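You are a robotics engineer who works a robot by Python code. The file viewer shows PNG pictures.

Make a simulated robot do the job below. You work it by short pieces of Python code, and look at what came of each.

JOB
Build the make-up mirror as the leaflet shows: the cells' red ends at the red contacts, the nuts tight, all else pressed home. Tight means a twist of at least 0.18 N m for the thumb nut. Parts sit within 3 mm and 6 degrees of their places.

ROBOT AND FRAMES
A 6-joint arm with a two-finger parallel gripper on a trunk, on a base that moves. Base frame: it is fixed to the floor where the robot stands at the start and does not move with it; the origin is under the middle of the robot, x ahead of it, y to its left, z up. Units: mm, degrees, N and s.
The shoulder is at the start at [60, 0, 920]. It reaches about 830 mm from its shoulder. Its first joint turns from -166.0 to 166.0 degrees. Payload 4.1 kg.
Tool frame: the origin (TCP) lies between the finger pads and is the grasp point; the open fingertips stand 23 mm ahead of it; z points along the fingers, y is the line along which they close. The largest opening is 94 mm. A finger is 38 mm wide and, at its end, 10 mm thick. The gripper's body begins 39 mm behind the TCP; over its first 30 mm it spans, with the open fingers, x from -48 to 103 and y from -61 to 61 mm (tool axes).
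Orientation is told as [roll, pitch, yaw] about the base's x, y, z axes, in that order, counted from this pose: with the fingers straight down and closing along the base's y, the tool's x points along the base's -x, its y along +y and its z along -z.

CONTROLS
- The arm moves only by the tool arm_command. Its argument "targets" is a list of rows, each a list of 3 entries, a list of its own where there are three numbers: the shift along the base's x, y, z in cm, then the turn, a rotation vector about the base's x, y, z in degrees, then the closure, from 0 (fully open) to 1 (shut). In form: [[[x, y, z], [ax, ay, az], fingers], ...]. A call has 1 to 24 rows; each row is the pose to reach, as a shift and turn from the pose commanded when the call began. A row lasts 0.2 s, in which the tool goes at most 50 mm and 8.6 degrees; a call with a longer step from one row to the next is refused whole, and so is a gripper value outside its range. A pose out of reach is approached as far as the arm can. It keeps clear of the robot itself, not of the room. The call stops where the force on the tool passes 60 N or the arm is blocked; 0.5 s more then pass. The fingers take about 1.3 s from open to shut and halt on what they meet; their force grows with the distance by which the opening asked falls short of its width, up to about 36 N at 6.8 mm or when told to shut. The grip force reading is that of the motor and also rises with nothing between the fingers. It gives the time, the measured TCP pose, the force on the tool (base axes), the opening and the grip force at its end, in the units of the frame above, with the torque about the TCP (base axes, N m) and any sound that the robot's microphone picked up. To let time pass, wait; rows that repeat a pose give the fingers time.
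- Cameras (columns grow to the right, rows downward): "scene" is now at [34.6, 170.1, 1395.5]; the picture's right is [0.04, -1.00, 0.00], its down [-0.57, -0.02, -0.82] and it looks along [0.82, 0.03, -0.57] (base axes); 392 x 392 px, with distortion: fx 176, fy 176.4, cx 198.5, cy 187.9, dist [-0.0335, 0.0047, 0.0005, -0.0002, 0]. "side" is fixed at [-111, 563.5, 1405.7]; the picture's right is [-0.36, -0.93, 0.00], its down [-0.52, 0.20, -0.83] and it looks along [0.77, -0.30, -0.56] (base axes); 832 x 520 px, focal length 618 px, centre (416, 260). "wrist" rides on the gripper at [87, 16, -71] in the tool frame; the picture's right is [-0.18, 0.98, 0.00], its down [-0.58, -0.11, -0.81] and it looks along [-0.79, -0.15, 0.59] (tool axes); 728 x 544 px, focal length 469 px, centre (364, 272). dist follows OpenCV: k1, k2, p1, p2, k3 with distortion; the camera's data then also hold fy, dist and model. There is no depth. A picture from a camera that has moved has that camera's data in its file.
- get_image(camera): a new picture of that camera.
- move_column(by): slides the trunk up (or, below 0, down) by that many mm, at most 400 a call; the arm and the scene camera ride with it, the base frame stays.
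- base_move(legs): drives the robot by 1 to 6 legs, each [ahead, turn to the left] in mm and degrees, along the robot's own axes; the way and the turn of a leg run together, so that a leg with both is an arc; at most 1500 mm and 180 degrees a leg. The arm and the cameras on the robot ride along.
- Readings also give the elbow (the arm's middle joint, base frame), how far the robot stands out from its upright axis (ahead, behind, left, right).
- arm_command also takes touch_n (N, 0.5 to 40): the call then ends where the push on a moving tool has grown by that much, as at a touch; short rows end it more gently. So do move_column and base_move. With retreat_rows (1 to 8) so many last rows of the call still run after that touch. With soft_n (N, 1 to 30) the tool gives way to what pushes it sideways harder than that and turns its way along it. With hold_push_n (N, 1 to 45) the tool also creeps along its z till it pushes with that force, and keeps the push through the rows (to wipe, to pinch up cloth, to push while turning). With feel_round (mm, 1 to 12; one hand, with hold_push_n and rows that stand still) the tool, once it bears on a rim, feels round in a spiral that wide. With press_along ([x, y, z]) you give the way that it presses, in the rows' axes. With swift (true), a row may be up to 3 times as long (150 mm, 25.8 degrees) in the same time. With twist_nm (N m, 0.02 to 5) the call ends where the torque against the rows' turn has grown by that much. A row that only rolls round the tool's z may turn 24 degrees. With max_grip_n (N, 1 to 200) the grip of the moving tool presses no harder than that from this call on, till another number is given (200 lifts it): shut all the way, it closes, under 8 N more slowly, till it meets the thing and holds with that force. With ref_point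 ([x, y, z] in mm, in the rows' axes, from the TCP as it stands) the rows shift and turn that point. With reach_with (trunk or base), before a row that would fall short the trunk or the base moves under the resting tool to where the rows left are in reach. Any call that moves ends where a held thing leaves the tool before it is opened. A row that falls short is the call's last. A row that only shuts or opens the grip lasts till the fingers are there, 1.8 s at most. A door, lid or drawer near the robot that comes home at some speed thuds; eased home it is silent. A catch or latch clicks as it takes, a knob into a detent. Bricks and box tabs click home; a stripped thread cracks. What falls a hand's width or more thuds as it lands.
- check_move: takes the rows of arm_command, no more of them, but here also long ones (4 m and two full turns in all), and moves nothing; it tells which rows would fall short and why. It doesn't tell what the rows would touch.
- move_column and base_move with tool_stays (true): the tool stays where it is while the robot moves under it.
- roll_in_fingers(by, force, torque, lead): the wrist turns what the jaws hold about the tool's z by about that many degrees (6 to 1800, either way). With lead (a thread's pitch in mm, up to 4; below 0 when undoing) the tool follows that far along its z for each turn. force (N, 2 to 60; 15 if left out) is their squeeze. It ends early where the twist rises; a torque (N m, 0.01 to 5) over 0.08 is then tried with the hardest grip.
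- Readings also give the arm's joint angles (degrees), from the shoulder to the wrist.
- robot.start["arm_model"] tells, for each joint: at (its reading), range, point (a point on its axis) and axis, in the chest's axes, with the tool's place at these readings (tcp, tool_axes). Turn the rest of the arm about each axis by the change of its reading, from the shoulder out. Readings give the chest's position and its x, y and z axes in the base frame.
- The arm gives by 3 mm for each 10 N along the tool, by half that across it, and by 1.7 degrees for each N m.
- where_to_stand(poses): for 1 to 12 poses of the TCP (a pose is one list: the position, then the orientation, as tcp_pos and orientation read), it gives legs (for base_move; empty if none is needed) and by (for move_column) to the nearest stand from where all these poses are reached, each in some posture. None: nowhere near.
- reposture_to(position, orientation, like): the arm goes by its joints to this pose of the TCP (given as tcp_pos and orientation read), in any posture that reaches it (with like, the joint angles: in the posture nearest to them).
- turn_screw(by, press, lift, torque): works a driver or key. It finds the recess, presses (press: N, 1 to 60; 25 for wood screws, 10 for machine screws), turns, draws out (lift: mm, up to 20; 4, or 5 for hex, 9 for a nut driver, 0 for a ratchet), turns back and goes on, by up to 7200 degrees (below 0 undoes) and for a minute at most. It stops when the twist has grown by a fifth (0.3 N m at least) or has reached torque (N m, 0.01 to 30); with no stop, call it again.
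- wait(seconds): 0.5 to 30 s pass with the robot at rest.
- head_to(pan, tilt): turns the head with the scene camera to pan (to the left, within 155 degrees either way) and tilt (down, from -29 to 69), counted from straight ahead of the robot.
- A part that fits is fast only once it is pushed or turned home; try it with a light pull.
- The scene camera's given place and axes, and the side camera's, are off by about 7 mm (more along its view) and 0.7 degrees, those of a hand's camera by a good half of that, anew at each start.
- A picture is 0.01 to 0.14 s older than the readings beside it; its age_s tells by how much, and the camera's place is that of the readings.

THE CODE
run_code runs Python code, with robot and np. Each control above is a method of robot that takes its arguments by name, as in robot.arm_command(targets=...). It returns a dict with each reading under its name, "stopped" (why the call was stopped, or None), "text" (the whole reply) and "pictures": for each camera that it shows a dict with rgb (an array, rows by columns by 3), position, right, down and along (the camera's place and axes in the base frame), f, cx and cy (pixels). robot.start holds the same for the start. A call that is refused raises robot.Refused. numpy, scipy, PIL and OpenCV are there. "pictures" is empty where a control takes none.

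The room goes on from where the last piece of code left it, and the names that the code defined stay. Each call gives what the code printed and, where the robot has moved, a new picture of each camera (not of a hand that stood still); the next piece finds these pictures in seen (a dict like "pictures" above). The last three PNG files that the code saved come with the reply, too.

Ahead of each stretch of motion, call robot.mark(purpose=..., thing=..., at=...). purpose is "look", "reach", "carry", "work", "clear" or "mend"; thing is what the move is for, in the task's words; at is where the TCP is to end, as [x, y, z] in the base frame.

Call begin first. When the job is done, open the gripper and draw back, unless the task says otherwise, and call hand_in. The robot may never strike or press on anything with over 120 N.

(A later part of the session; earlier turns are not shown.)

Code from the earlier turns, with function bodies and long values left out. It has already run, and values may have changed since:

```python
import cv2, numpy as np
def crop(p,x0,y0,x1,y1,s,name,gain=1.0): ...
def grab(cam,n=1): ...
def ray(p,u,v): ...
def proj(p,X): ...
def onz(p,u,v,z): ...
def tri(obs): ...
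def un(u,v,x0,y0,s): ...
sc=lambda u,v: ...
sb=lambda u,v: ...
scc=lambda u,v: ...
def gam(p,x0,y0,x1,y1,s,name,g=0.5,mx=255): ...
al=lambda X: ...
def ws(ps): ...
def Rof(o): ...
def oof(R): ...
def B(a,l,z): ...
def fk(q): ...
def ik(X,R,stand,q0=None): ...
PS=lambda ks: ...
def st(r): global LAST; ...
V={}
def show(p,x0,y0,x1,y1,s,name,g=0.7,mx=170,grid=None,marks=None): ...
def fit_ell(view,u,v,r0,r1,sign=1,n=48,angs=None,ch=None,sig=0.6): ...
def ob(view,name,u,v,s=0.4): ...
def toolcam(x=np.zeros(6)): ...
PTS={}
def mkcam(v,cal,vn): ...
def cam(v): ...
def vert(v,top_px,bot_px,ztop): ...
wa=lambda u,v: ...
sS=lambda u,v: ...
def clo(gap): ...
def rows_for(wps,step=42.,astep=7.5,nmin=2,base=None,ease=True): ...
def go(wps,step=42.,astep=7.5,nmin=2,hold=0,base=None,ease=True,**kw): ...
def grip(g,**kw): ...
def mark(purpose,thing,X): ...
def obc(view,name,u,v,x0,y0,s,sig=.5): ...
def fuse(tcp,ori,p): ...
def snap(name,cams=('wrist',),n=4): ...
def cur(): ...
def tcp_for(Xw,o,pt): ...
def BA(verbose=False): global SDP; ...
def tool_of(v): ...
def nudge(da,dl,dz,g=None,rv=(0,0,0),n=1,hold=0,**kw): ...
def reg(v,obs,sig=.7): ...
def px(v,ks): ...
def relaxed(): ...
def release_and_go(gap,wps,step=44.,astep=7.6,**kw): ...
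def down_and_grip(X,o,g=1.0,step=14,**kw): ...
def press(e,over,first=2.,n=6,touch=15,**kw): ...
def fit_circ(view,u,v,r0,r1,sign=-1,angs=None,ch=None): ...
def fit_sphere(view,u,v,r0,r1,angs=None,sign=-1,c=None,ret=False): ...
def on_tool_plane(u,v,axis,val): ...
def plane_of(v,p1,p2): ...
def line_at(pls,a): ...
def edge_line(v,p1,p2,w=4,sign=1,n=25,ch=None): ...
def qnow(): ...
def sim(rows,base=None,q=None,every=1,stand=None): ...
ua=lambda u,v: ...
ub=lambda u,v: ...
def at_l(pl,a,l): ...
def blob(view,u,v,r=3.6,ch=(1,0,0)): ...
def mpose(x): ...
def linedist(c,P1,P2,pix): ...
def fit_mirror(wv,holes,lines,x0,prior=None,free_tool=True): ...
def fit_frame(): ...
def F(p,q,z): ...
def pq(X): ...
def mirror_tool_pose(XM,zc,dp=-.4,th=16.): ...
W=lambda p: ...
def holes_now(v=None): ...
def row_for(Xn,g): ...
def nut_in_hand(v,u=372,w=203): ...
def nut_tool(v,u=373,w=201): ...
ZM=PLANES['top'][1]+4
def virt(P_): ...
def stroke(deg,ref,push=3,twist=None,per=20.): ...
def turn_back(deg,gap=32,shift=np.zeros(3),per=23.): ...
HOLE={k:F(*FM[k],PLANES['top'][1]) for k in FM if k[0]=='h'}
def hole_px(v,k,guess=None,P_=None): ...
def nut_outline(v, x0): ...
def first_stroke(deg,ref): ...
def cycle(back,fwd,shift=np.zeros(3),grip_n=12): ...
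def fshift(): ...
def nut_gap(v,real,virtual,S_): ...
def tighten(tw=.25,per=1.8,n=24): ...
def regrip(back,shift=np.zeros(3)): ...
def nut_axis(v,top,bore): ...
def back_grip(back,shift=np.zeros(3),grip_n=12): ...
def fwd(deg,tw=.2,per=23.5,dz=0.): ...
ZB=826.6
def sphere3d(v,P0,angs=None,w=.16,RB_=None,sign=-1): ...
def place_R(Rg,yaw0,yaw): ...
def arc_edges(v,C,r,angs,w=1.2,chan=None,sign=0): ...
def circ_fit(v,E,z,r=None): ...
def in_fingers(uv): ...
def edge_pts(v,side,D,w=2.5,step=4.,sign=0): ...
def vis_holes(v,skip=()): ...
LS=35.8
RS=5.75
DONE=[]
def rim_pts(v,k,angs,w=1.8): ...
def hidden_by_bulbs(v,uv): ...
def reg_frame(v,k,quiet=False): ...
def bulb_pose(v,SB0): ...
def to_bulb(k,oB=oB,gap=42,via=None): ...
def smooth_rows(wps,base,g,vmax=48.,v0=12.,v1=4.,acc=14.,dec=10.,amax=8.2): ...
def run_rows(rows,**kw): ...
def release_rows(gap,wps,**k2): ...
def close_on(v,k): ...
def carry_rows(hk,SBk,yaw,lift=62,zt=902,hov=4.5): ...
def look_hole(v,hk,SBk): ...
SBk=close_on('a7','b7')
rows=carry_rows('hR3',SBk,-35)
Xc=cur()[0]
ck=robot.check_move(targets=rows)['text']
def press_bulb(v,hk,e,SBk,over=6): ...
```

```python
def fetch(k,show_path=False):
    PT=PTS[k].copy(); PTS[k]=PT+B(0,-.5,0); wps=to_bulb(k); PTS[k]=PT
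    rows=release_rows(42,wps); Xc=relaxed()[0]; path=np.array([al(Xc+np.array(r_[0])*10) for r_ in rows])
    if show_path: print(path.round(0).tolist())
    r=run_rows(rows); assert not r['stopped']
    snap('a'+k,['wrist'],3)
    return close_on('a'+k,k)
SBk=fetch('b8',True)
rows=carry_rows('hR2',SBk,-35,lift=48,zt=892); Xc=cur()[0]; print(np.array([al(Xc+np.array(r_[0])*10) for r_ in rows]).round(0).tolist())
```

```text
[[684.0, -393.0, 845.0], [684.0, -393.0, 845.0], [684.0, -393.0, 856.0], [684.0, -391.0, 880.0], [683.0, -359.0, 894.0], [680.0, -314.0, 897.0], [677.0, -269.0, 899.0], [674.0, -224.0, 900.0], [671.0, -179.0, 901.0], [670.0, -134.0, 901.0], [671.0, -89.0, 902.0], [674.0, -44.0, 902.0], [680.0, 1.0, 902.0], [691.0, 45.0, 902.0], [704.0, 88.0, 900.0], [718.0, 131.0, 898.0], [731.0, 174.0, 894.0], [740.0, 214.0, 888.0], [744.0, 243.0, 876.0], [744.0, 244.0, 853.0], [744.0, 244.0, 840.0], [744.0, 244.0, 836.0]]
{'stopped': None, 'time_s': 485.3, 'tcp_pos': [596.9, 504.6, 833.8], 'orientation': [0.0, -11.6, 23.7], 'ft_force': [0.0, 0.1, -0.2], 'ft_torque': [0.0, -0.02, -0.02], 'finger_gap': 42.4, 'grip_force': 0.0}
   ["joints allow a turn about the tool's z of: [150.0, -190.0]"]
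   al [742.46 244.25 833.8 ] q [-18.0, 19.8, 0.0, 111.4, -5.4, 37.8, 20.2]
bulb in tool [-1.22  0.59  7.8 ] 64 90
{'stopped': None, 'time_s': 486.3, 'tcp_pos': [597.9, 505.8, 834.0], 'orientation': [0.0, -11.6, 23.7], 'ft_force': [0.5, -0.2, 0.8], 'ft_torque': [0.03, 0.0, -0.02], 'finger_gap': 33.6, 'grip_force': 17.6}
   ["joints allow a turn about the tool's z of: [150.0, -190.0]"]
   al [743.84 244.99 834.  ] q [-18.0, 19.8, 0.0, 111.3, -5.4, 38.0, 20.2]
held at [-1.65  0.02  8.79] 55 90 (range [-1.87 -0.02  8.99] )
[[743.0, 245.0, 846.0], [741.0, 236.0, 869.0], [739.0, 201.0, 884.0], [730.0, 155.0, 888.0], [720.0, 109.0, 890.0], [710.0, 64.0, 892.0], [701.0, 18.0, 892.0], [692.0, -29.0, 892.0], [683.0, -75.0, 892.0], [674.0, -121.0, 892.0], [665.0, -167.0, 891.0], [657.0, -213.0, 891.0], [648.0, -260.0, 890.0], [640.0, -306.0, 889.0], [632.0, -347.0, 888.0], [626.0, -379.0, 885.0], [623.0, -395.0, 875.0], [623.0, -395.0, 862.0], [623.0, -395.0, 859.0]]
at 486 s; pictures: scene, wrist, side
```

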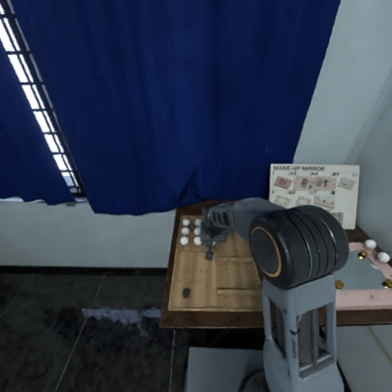

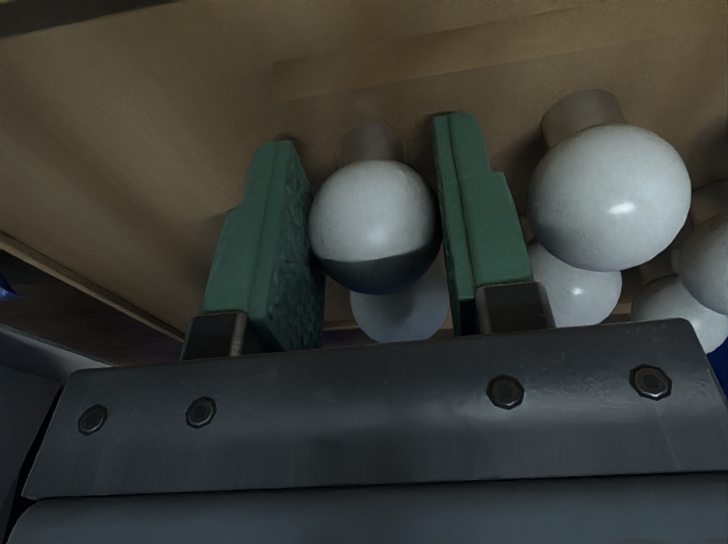

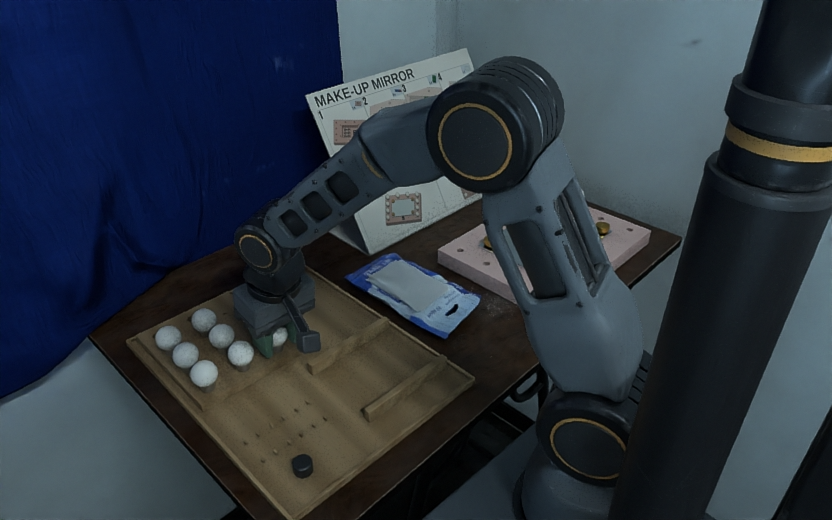

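```python
def bulb_pose2(v,SB0,k):
    X,R=tool_of(v); c=cam(v); P,n,a,b=sphere3d(v,X+R@SB0,sign=0); o=c['position']; s0=np.linalg.norm(P-o)
    sy=(0.03-(R.T@(o-X))[1])/(R.T@n)[1]
    dep=(V['g'+k]['tcp'][2]+V['a'+k]['tcp'][2])/2-ZB+.45; sz=(X[2]-dep-o[2])/n[2]
    w=np.array([1/.9,1/.8,1/1.5])**2; s=(w@[s0,sy,sz])/w.sum(); P=o+n*s
    Es=arc_edges(v,P-[0,0,LS],RS,np.arange(-85,86,5),w=2.,chan=[1,0,-1],sign=-1); T,_,ni,nn=circ_fit(v,Es,P[2]-LS,RS)
    print('ranges',np.round([s0,sy,sz],1),'sphere in tool',(R.T@(P-X)).round(2),a,b,'tip-centre',al(T-P).round(2),ni,nn)
    return P,T
def look_hole(v,hk,SBk,k):
    snap(v,['wrist'],3); reg_frame(v,hk); P,T=bulb_pose2(v,SBk,k); e=al(HOLE[hk]-T); print('tip err',e,'centre err',al(HOLE[hk]-P)[:2])
    show(v,320,60,420,170,7,'a.png',g=.8); return e
r=run_rows(rows+[rows[-1]])
e=look_hole('p8','hR2',SBk,'b8')
```

```text
{'stopped': None, 'time_s': 490.5, 'tcp_pos': [726.6, -132.1, 858.2], 'orientation': [-0.1, -12.1, -35.1], 'ft_force': [0.3, 0.5, -0.2], 'ft_torque': [-0.01, 0.0, -0.01], 'finger_gap': 33.6, 'grip_force': 17.6}
   ["joints allow a turn about the tool's z of: [170.0, -170.0]"]
   al [ 624.21 -394.67  858.2 ] q [58.4, 42.2, 0.0, 70.2, 0.2, 55.6, -1.5]
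reg p8 [-0.62  0.33 -0.22 -0.05  0.04 -0.01] sd [0.08 0.08 0.08] {'hR2': (37, 41), 'hR1': (36, 36), 'R': (13, 13), 'N': (5, 5)}
ranges [121.9 121.8 120.8] sphere in tool [-1.81  0.04  8.97] 56 90 tip-centre [ -0.39   0.6  -35.8 ] 33 35
tip err [ 0.25 -1.1  -3.67] centre err [-0.13 -0.5 ]
at 491 s; pictures: scene, wrist, side, a.png
```

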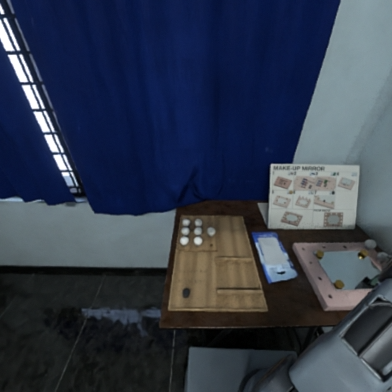

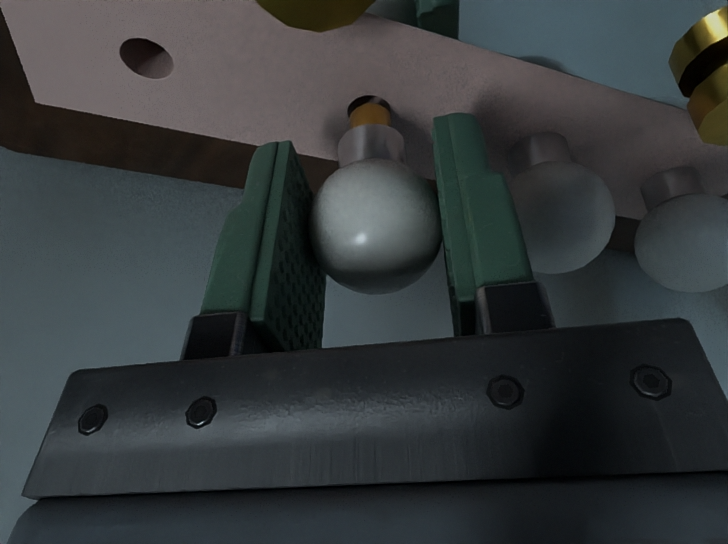

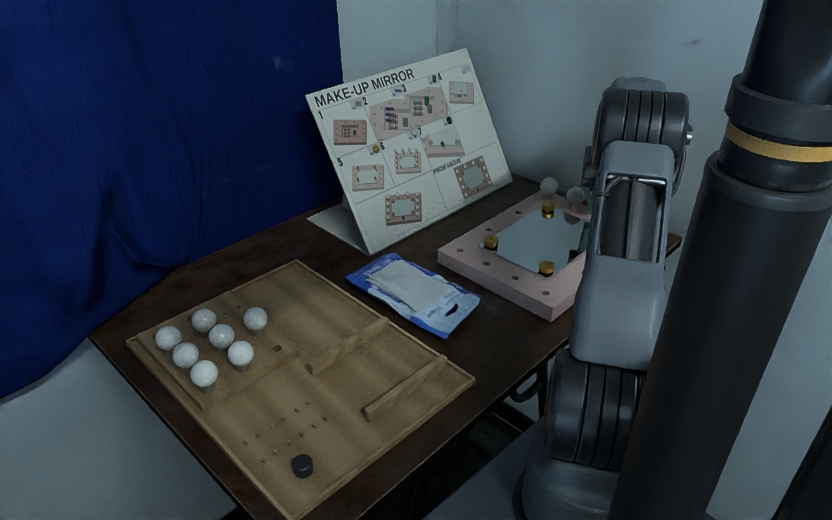

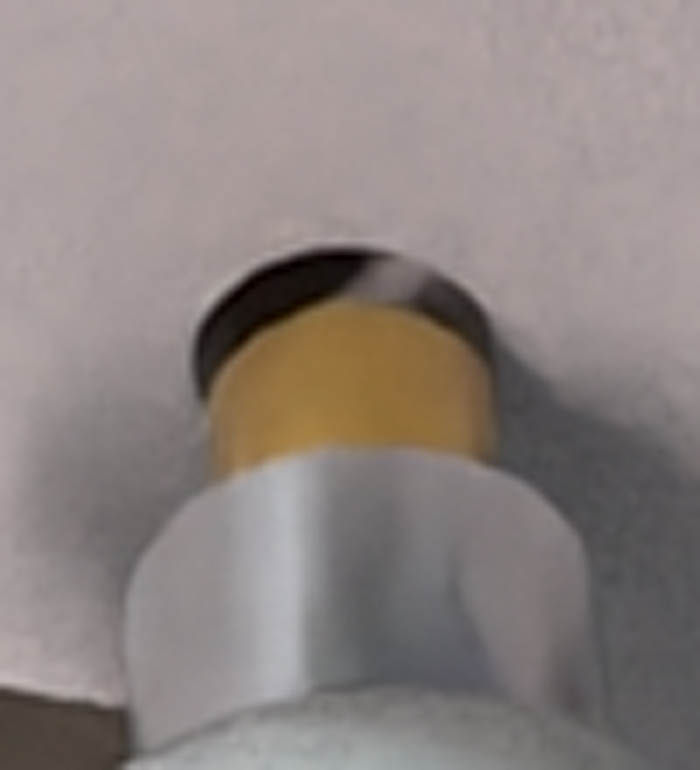

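```python
ok=press_bulb('q8','hR2',np.array([.08,-.8,-3.6]),SBk)
```

```text
{'stopped': None, 'time_s': 492.0, 'tcp_pos': [726.5, -133.9, 845.4], 'orientation': [-0.1, -12.3, -35.1], 'ft_force': [0.2, 1.2, 11.4], 'ft_torque': [-0.02, -0.05, 0.01], 'finger_gap': 33.6, 'grip_force': 17.7}
   ["joints allow a turn about the tool's z of: [170.0, -170.0]", 'heard: snap']
   al [ 623.44 -396.3   845.4 ] q [58.4, 43.2, 0.0, 71.0, 0.3, 53.5, -1.6]
snap centre rel hole [-0.13 -0.77 26.25]
at 492 s; pictures: scene, wrist, side, a.png
```

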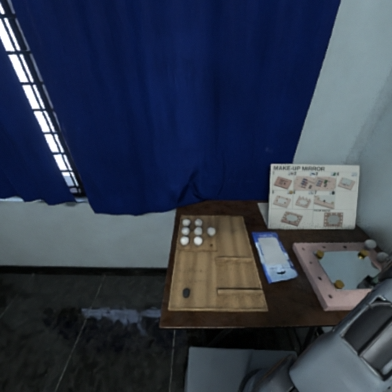

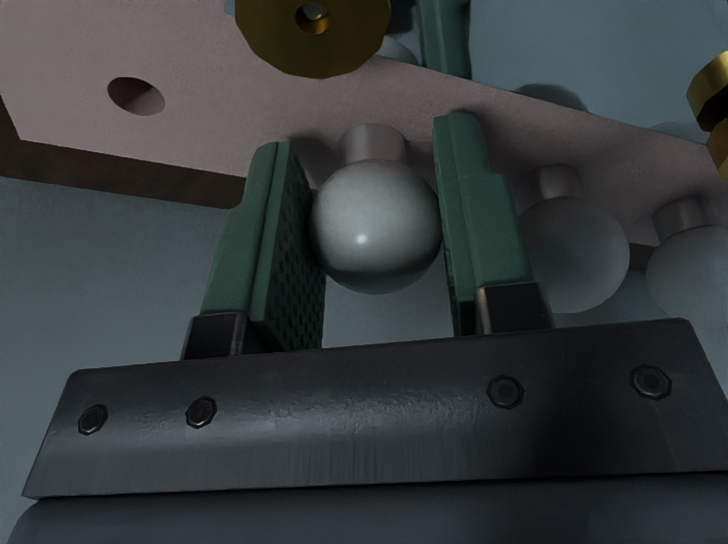

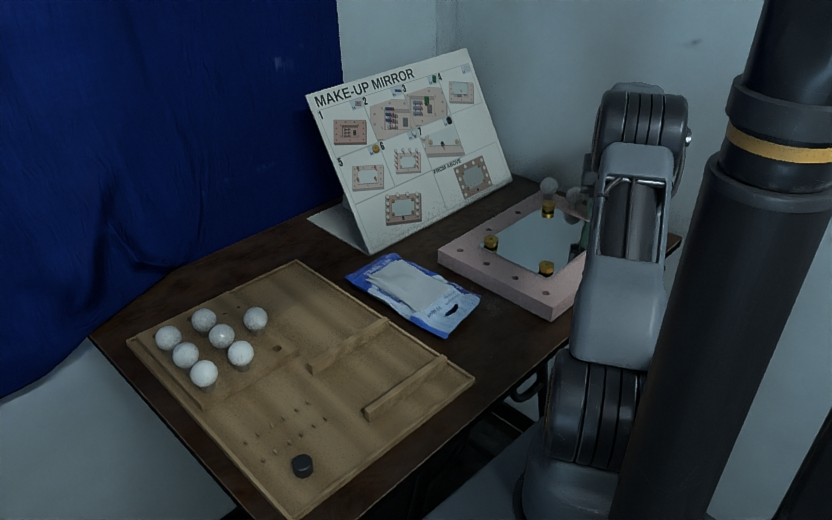

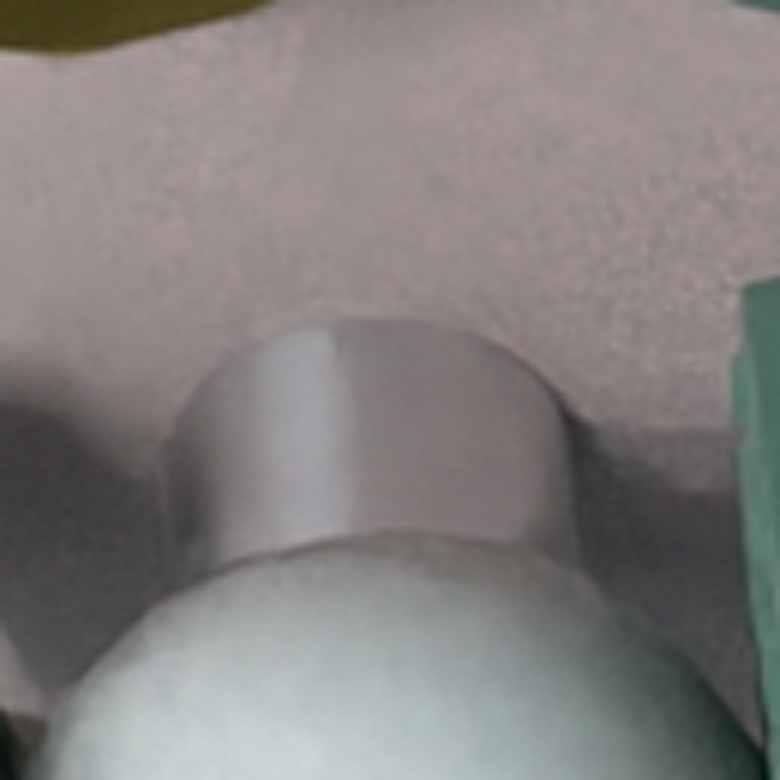

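```python
LS=36.1
SBk=fetch('b9')
rows=carry_rows('hR1',SBk,-35,lift=48,zt=892); Xc=cur()[0]; print(np.array([al(Xc+np.array(r_[0])*10) for r_ in rows]).round(0).tolist())
assert 'every row' in robot.check_move(targets=rows)['text']
r=run_rows(rows+[rows[-1]])
e=look_hole('p9','hR1',SBk,'b9')
```

```text
{'stopped': None, 'time_s': 496.9, 'tcp_pos': [644.2, 525.0, 833.6], 'orientation': [-0.2, -11.5, 23.9], 'ft_force': [0.0, -0.4, -0.3], 'ft_torque': [-0.01, -0.01, -0.03], 'finger_gap': 42.4, 'grip_force': 0.1}
   ["joints allow a turn about the tool's z of: [150.0, -190.0]"]
   al [793.96 245.45 833.6 ] q [-16.3, 27.5, 0.0, 99.4, -4.4, 42.1, 17.4]
bulb in tool [ 0.47 -0.31  7.54] 52 90
{'stopped': None, 'time_s': 498.1, 'tcp_pos': [644.8, 525.9, 834.4], 'orientation': [-0.2, -11.5, 23.9], 'ft_force': [-0.1, -0.2, 0.2], 'ft_torque': [0.01, -0.01, 0.01], 'finger_gap': 33.3, 'grip_force': 17.7}
   ["joints allow a turn about the tool's z of: [150.0, -190.0]"]
   al [794.85 246.06 834.4 ] q [-16.2, 27.4, 0.0, 99.4, -4.4, 42.1, 17.3]
held at [-0.22 -0.04  8.07] 57 90 (range [-0.56 -0.09  8.38] )
[[794.0, 246.0, 846.0], [793.0, 238.0, 868.0], [788.0, 205.0, 883.0], [771.0, 162.0, 888.0], [753.0, 119.0, 890.0], [736.0, 76.0, 891.0], [719.0, 33.0, 892.0], [702.0, -10.0, 892.0], [686.0, -53.0, 892.0], [670.0, -97.0, 892.0], [654.0, -140.0, 891.0], [639.0, -184.0, 891.0], [624.0, -228.0, 891.0], [609.0, -271.0, 890.0], [594.0, -315.0, 889.0], [580.0, -354.0, 888.0], [570.0, -384.0, 885.0], [564.0, -399.0, 875.0], [564.0, -399.0, 862.0], [564.0, -399.0, 859.0]]
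{'stopped': None, 'time_s': 502.4, 'tcp_pos': [672.2, -159.1, 859.8], 'orientation': [0.2, -11.3, -35.0], 'ft_force': [0.8, 0.4, 0.2], 'ft_torque': [-0.01, -0.01, -0.01], 'finger_gap': 33.3, 'grip_force': 17.1}
   ["joints allow a turn about the tool's z of: [180.0, -160.0]"]
   al [ 563.65 -399.33  859.8 ] q [64.2, 37.6, 0.0, 78.0, 2.1, 53.3, -8.5]
reg p9 [-0.45  0.57 -0.67  0.01  0.    0.  ] sd [0.18 0.18 0.26] {'hR1': (35, 41), 'N': (8, 8)}
ranges [119.9 119.1 119.7] sphere in tool [ 0.18 -0.02  7.84] 52 90 tip-centre [  0.01   0.63 -36.1 ] 34 35
tip err [ 1.27 -1.24 -4.32] centre err [ 1.28 -0.61]
at 502 s; pictures: scene, wrist, side, a.png
```

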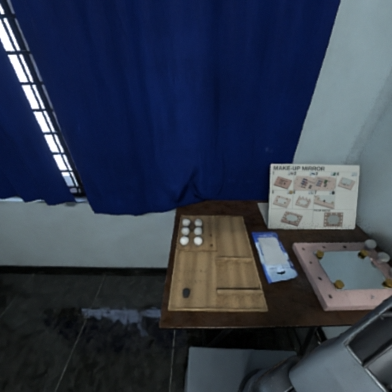

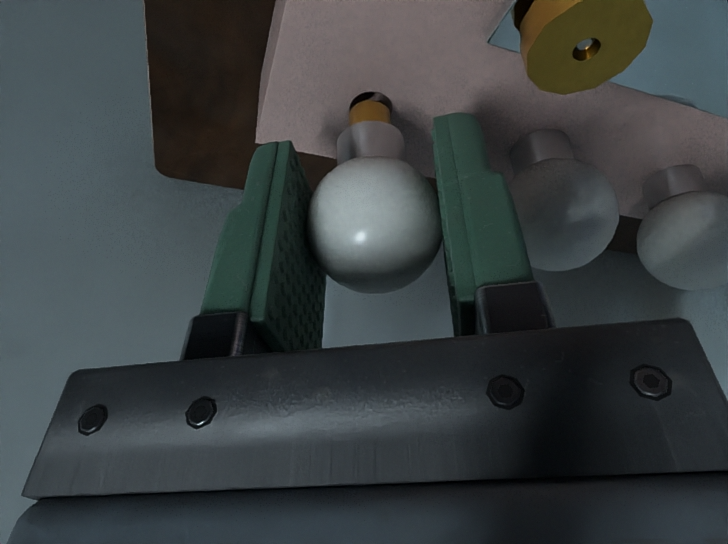

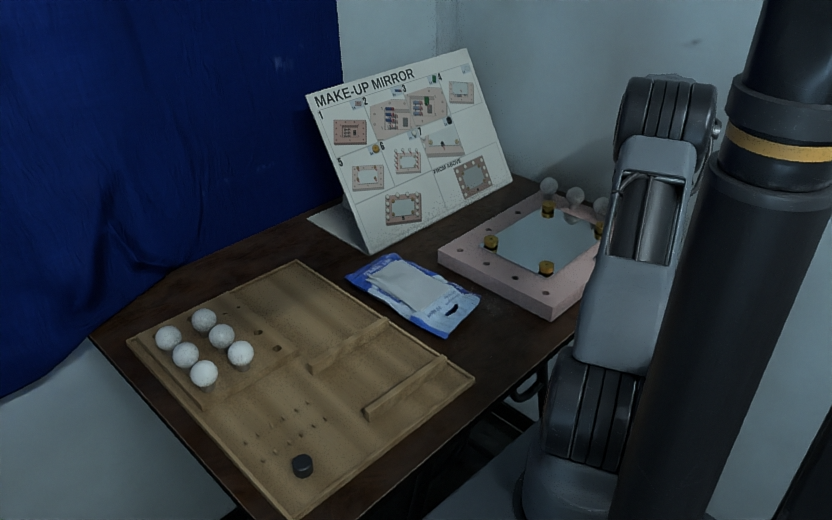

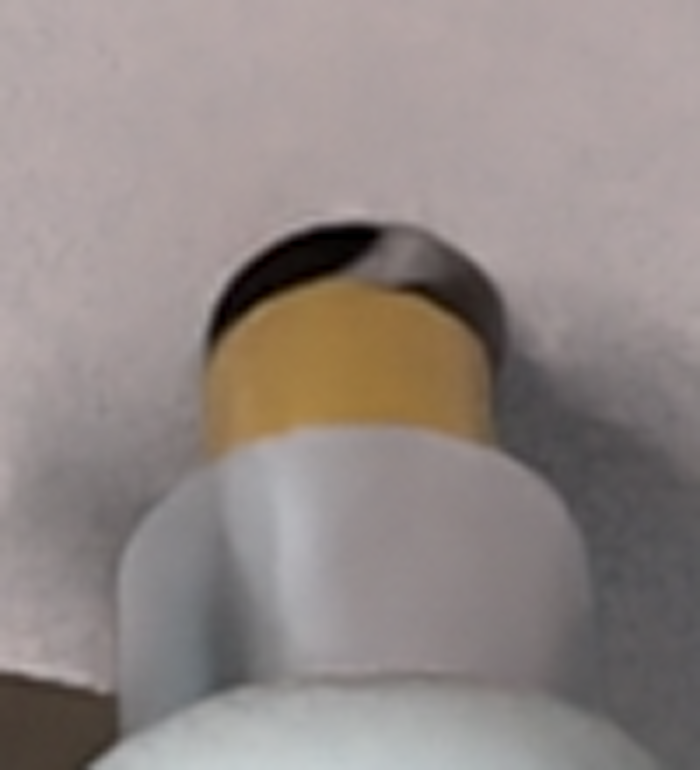

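```python
NUTS={'nNR':F(-58,-89,ZM+13.55),'nFR':F(58,-89,ZM+13.5),'nFL':F(58,89,ZM+13.65),'nNL':F(-58,89,ZM+13.5)}
def nut_check(v,k):
    c=cam(v); C=NUTS[k]; uv=proj(c,C)[0]
    E=arc_edges(v,C,2.55,np.arange(0,360,10),w=.9,sign=0); s=circ_fit(v,E,C[2]); print(v,k,uv.round(1),'off',al(s[0]-C).round(2),s[1:]); return s
nut_check('p9','nNR'); nut_check('p7','nFR'); nut_check('p8','nNR') if False else None
show('p9',555,25,615,75,12,'b.png',g=.8,marks=[tuple(proj(cam('p9'),NUTS['nNR'])[0])])
```

```text
p9 nNR [587.3  51.6] off [-0.58  0.28  0.  ] (np.float64(2.777552748954002), 30, 36)
p7 nFR [568.2  38.9] off [-0.44  0.27  0.  ] (np.float64(2.8236176729115887), 30, 36)
at 502 s; pictures: b.png
```

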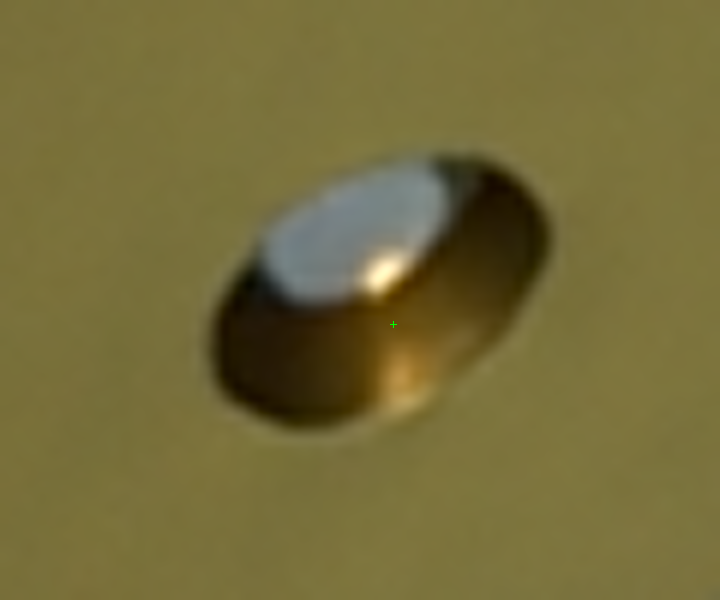

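```python
ok=press_bulb('q9','hR1',np.array([1.1,-1.0,-4.3]),SBk)
```

```text
{'stopped': None, 'time_s': 503.9, 'tcp_pos': [674.5, -159.9, 845.8], 'orientation': [0.3, -11.7, -35.0], 'ft_force': [-0.6, 0.0, 9.9], 'ft_torque': [-0.01, 0.03, 0.02], 'finger_gap': 33.3, 'grip_force': 17.7}
   ["joints allow a turn about the tool's z of: [180.0, -160.0]", 'heard: snap']
   al [ 565.49 -400.93  845.8 ] q [64.1, 38.9, 0.0, 78.5, 2.2, 51.2, -8.5]
snap centre rel hole [ 0.69 -1.71 26.85]
at 504 s; pictures: scene, wrist, side, a.png
```

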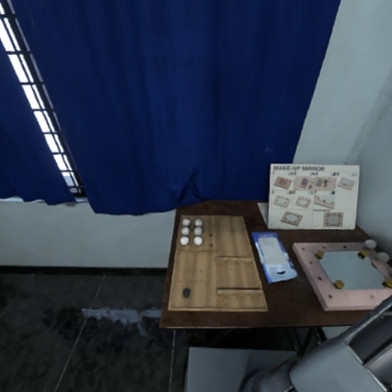

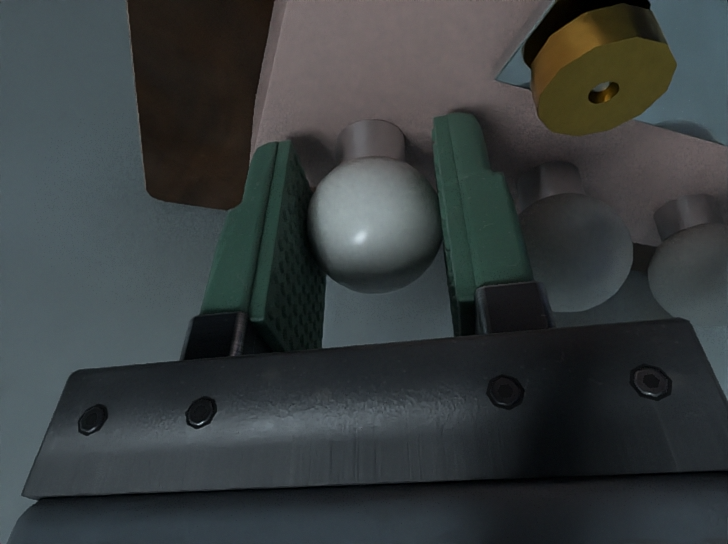

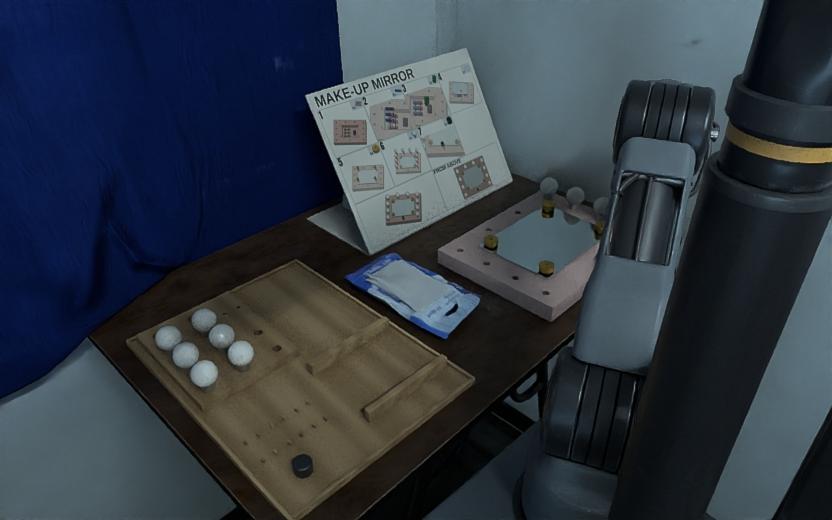

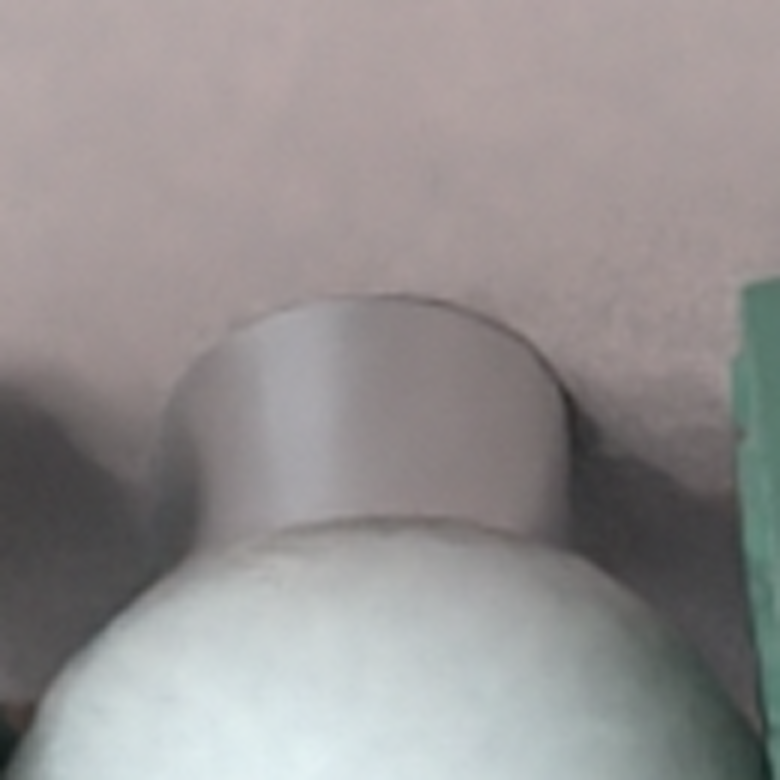

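```python
SB=np.array([0,0,11.])
SBk=fetch('b4')
rows=carry_rows('hF3',SBk,15,lift=48,zt=890); Xc=cur()[0]; print(np.array([al(Xc+np.array(r_[0])*10) for r_ in rows]).round(0).tolist())
assert 'every row' in robot.check_move(targets=rows)['text']
r=run_rows(rows+[rows[-1]])
e=look_hole('p4','hF3',SBk,'b4')
```

```text
{'stopped': None, 'time_s': 509.3, 'tcp_pos': [576.0, 556.1, 835.4], 'orientation': [-0.4, -11.7, 23.3], 'ft_force': [0.7, -0.4, 0.1], 'ft_torque': [0.03, -0.01, 0.0], 'finger_gap': 42.6, 'grip_force': 0.1}
   ["joints allow a turn about the tool's z of: [140.0, -200.0]"]
   al [742.38 299.83 835.4 ] q [-25.1, 22.8, 0.0, 106.7, -7.7, 40.2, 29.1]
bulb in tool [-0.62  0.04  8.85] 62 90
{'stopped': None, 'time_s': 510.5, 'tcp_pos': [575.8, 556.2, 835.3], 'orientation': [-0.4, -11.7, 23.3], 'ft_force': [-0.9, 0.4, 0.0], 'ft_torque': [0.02, 0.03, -0.01], 'finger_gap': 33.5, 'grip_force': 17.4}
   ['mean force: [0.01, 0.0, 0.13]', "joints allow a turn about the tool's z of: [140.0, -200.0]"]
   al [742.23 300.   835.3 ] q [-25.1, 22.8, 0.0, 106.7, -7.7, 40.2, 29.1]
held at [-0.58 -0.01  8.87] 56 90 (range [-0.65 -0.02  8.94] )
[[742.0, 300.0, 847.0], [740.0, 291.0, 869.0], [739.0, 257.0, 884.0], [738.0, 210.0, 887.0], [739.0, 163.0, 888.0], [741.0, 116.0, 889.0], [743.0, 70.0, 890.0], [744.0, 23.0, 890.0], [744.0, -24.0, 890.0], [745.0, -71.0, 890.0], [745.0, -117.0, 889.0], [745.0, -164.0, 888.0], [746.0, -211.0, 887.0], [746.0, -253.0, 886.0], [746.0, -285.0, 884.0], [746.0, -302.0, 876.0], [746.0, -302.0, 863.0], [746.0, -302.0, 860.0]]
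{'stopped': None, 'time_s': 514.4, 'tcp_pos': [804.5, -2.4, 859.6], 'orientation': [-0.2, -11.9, 15.2], 'ft_force': [0.2, 0.4, -0.9], 'ft_torque': [0.01, 0.02, -0.01], 'finger_gap': 33.5, 'grip_force': 17.5}
   ["joints allow a turn about the tool's z of: [210.0, -130.0]"]
   al [ 745.02 -303.6   859.6 ] q [45.8, 44.9, 0.0, 65.3, 8.4, 60.6, -42.6]
reg p4 [ 0.42  1.29 -0.5  -0.09  0.08 -0.06] sd [0.13 0.06 0.13] {'hF3': (40, 41), 'R': (2, 4), 'F': (18, 23)}
ranges [120.5 120.5 121.7] sphere in tool [-0.58  0.01  8.79] 51 90 tip-centre [ -0.64   0.18 -36.1 ] 35 35
tip err [ 0.54  0.14 -3.9 ] centre err [-0.1   0.32]
at 514 s; pictures: scene, wrist, side, a.png
```

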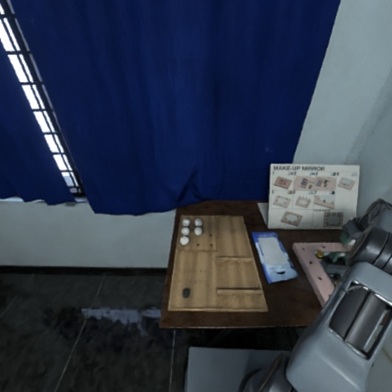

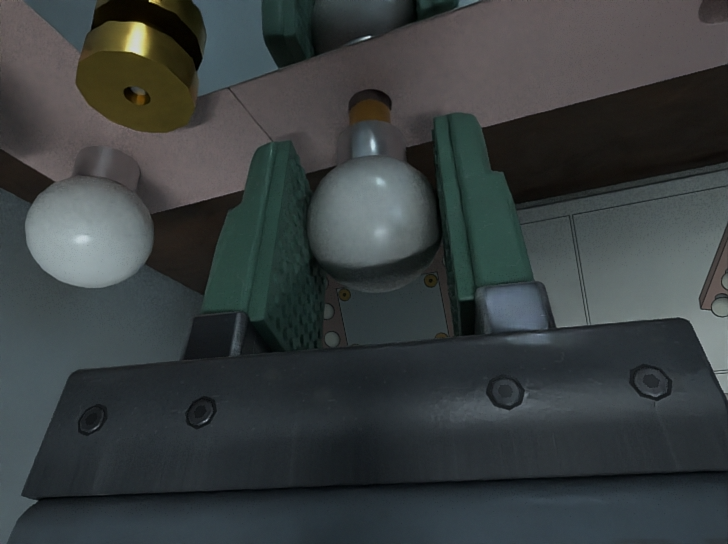

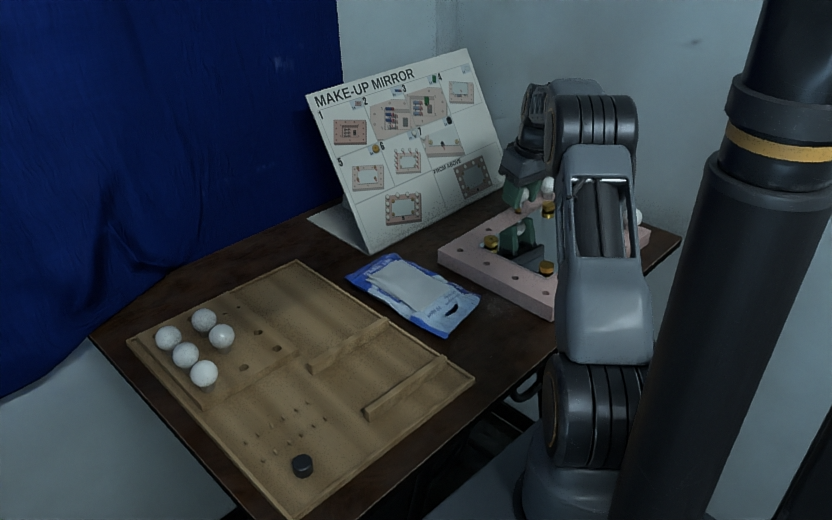

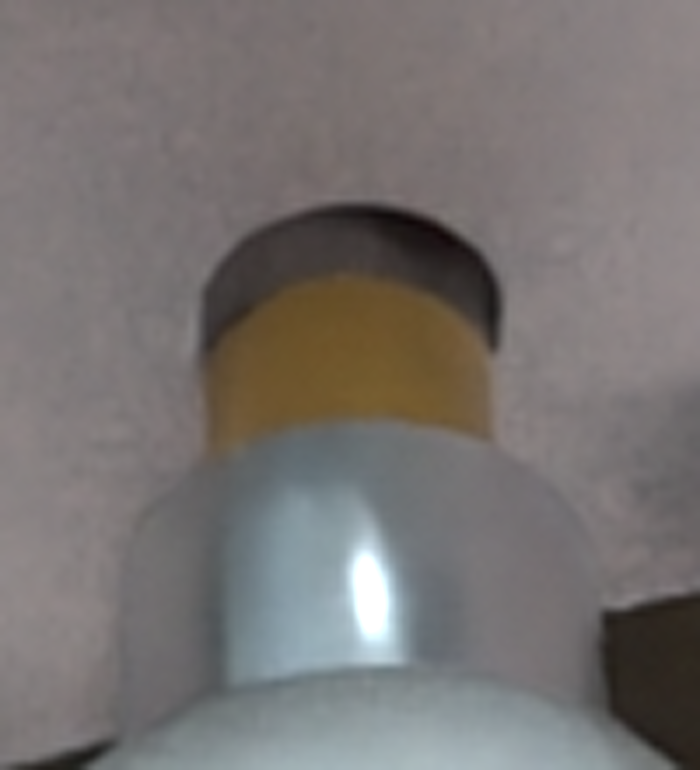

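```python
ok=press_bulb('q4','hF3',np.array([.2,.15,-3.8]),SBk)
```

```text
{'stopped': None, 'time_s': 515.9, 'tcp_pos': [804.6, -0.2, 844.6], 'orientation': [-0.4, -12.1, 15.2], 'ft_force': [-0.3, 0.4, 9.8], 'ft_torque': [0.02, 0.03, -0.02], 'finger_gap': 33.5, 'grip_force': 17.7}
   ["joints allow a turn about the tool's z of: [210.0, -130.0]", 'heard: snap']
   al [ 745.94 -301.59  844.6 ] q [45.8, 45.7, 0.0, 66.6, 8.6, 58.4, -43.0]
snap centre rel hole [-0.32  0.07 25.54]
at 516 s; pictures: scene, wrist, side, a.png
```

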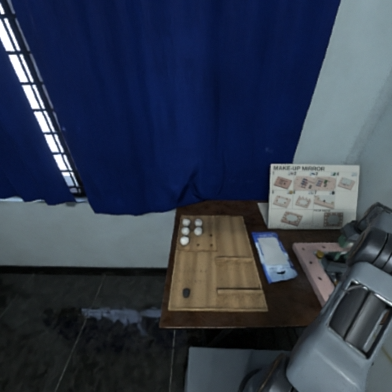

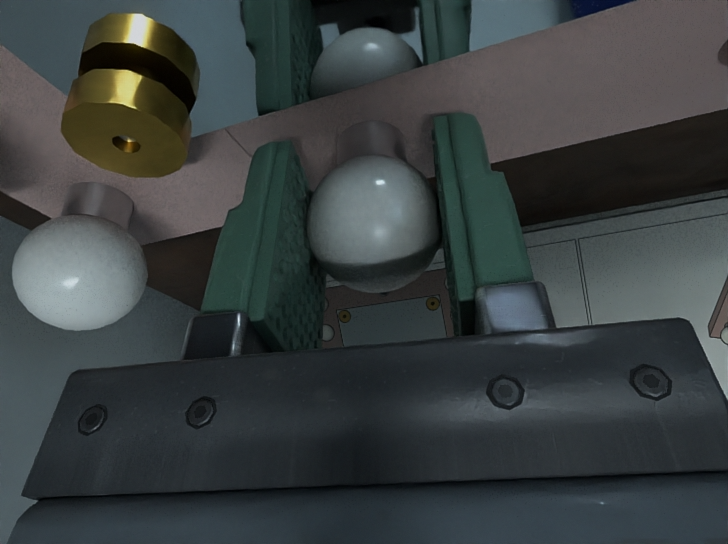

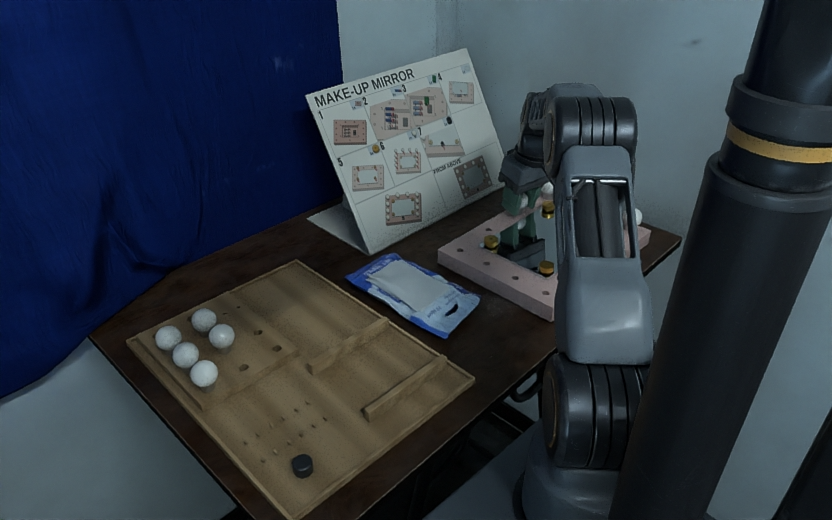

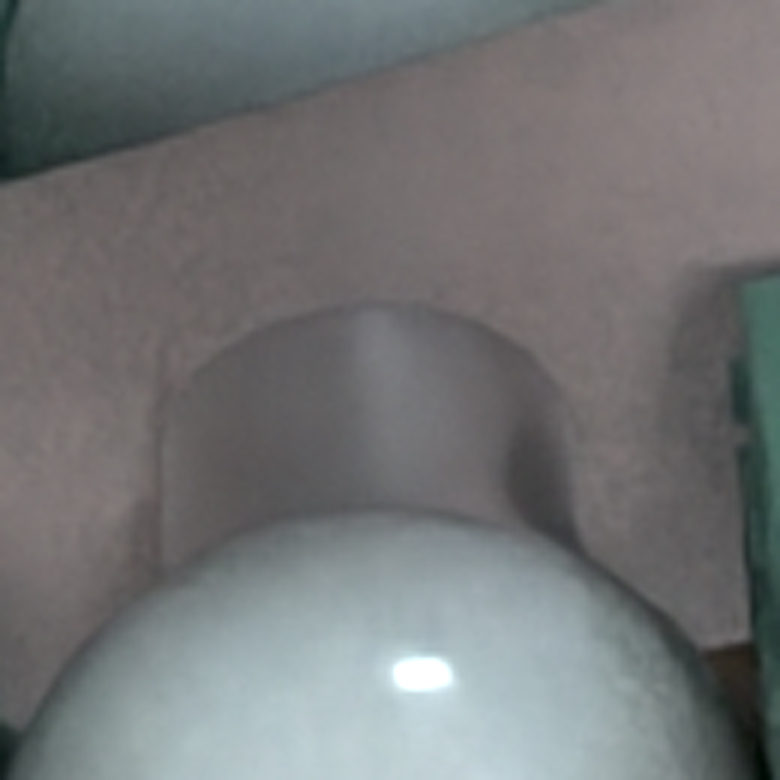

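```python
LS=36.4
SBk=fetch('b5')
rows=carry_rows('hF2',SBk,15,lift=48,zt=890); Xc=cur()[0]; print(np.array([al(Xc+np.array(r_[0])*10) for r_ in rows]).round(0).tolist())
assert 'every row' in robot.check_move(targets=rows)['text']
r=run_rows(rows+[rows[-1]])
e=look_hole('p5','hF2',SBk,'b5')
```

```text
{'stopped': None, 'time_s': 520.8, 'tcp_pos': [623.4, 575.0, 835.5], 'orientation': [0.3, -11.5, 23.3], 'ft_force': [0.1, -0.5, -0.4], 'ft_torque': [-0.03, -0.02, -0.02], 'finger_gap': 42.4, 'grip_force': 0.0}
   ["joints allow a turn about the tool's z of: [140.0, -190.0]"]
   al [793.41 299.6  835.5 ] q [-22.4, 29.9, 0.0, 95.2, -5.5, 44.1, 24.6]
bulb in tool [0.49 0.18 9.55] 59 90
{'stopped': None, 'time_s': 521.8, 'tcp_pos': [623.8, 576.6, 836.2], 'orientation': [0.3, -11.6, 23.3], 'ft_force': [0.4, -0.3, -0.3], 'ft_torque': [-0.01, -0.02, 0.01], 'finger_gap': 33.2, 'grip_force': 17.6}
   ["joints allow a turn about the tool's z of: [140.0, -190.0]"]
   al [794.38 300.93 836.2 ] q [-22.4, 30.0, 0.0, 94.9, -5.5, 44.2, 24.6]
held at [1.18 0.07 9.47] 60 90 (range [1.2  0.08 9.46] )
[[794.0, 301.0, 848.0], [792.0, 293.0, 871.0], [790.0, 257.0, 885.0], [785.0, 210.0, 887.0], [780.0, 163.0, 889.0], [775.0, 116.0, 889.0], [770.0, 69.0, 890.0], [765.0, 22.0, 890.0], [761.0, -26.0, 890.0], [756.0, -73.0, 889.0], [752.0, -120.0, 888.0], [748.0, -162.0, 886.0], [745.0, -195.0, 885.0], [744.0, -213.0, 877.0], [744.0, -213.0, 864.0], [744.0, -213.0, 861.0]]
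{'stopped': None, 'time_s': 525.4, 'tcp_pos': [768.2, 81.7, 861.0], 'orientation': [0.0, -11.7, 15.4], 'ft_force': [-0.4, -1.0, 0.3], 'ft_torque': [-0.02, 0.03, -0.02], 'finger_gap': 33.2, 'grip_force': 16.9}
   ["joints allow a turn about the tool's z of: [210.0, -130.0]"]
   al [ 742.87 -212.02  861.  ] q [39.1, 32.6, 0.0, 86.0, 8.1, 51.7, -37.1]
reg p5 [ 1.33  0.42 -0.93 -0.01  0.    0.01] sd [0.2  0.06 0.23] {'hF2': (40, 41), 'F': (22, 22)}
ranges [120.  120.1 120.2] sphere in tool [1.09 0.03 9.68] 64 90 tip-centre [  0.2   -0.24 -36.4 ] 32 35
tip err [-0.21  0.45 -3.01] centre err [-0.01  0.21]
at 525 s; pictures: scene, wrist, side, a.png
```

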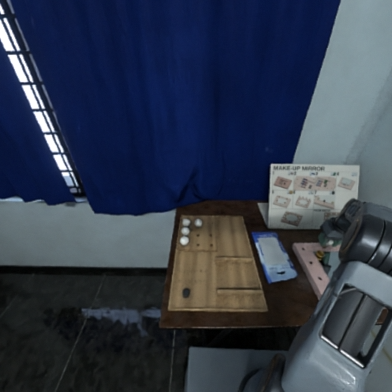

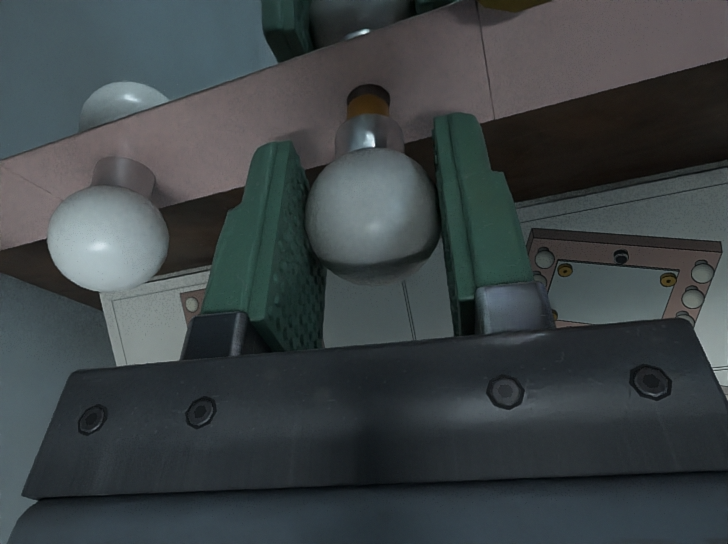

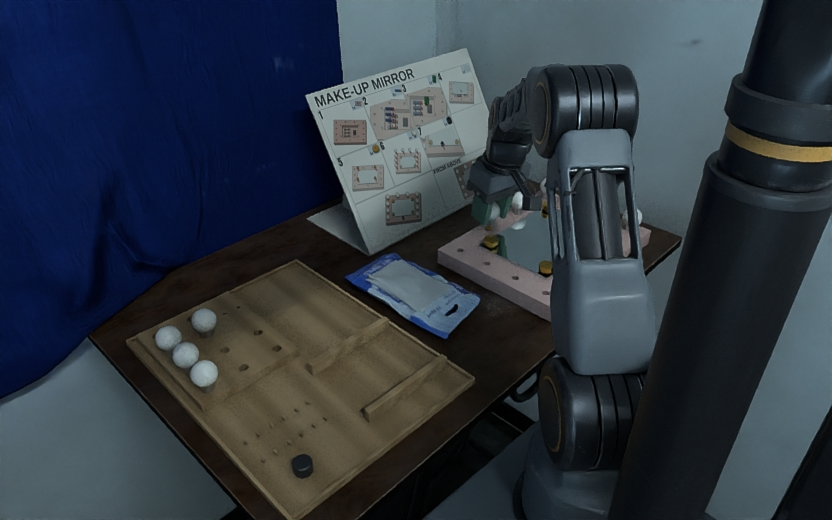

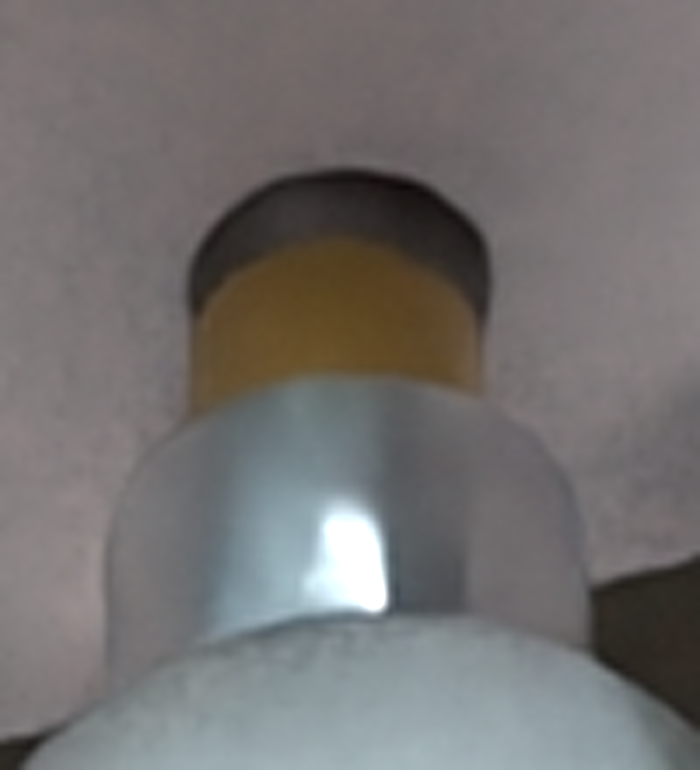

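```python
ok=press_bulb('q5','hF2',np.array([0.,.3,-3.3]),SBk)
```

```text
{'stopped': None, 'time_s': 527.1, 'tcp_pos': [770.2, 82.3, 845.4], 'orientation': [-0.1, -12.0, 15.3], 'ft_force': [-1.6, 1.0, 9.9], 'ft_torque': [0.04, 0.01, 0.01], 'finger_gap': 33.2, 'grip_force': 16.8}
   ["joints allow a turn about the tool's z of: [210.0, -130.0]", 'heard: snap']
   al [ 744.95 -212.21  845.4 ] q [39.1, 33.7, 0.0, 86.8, 8.5, 49.6, -37.5]
snap centre rel hole [ 0.09 -0.17 25.64]
at 527 s; pictures: scene, wrist, side, a.png
```

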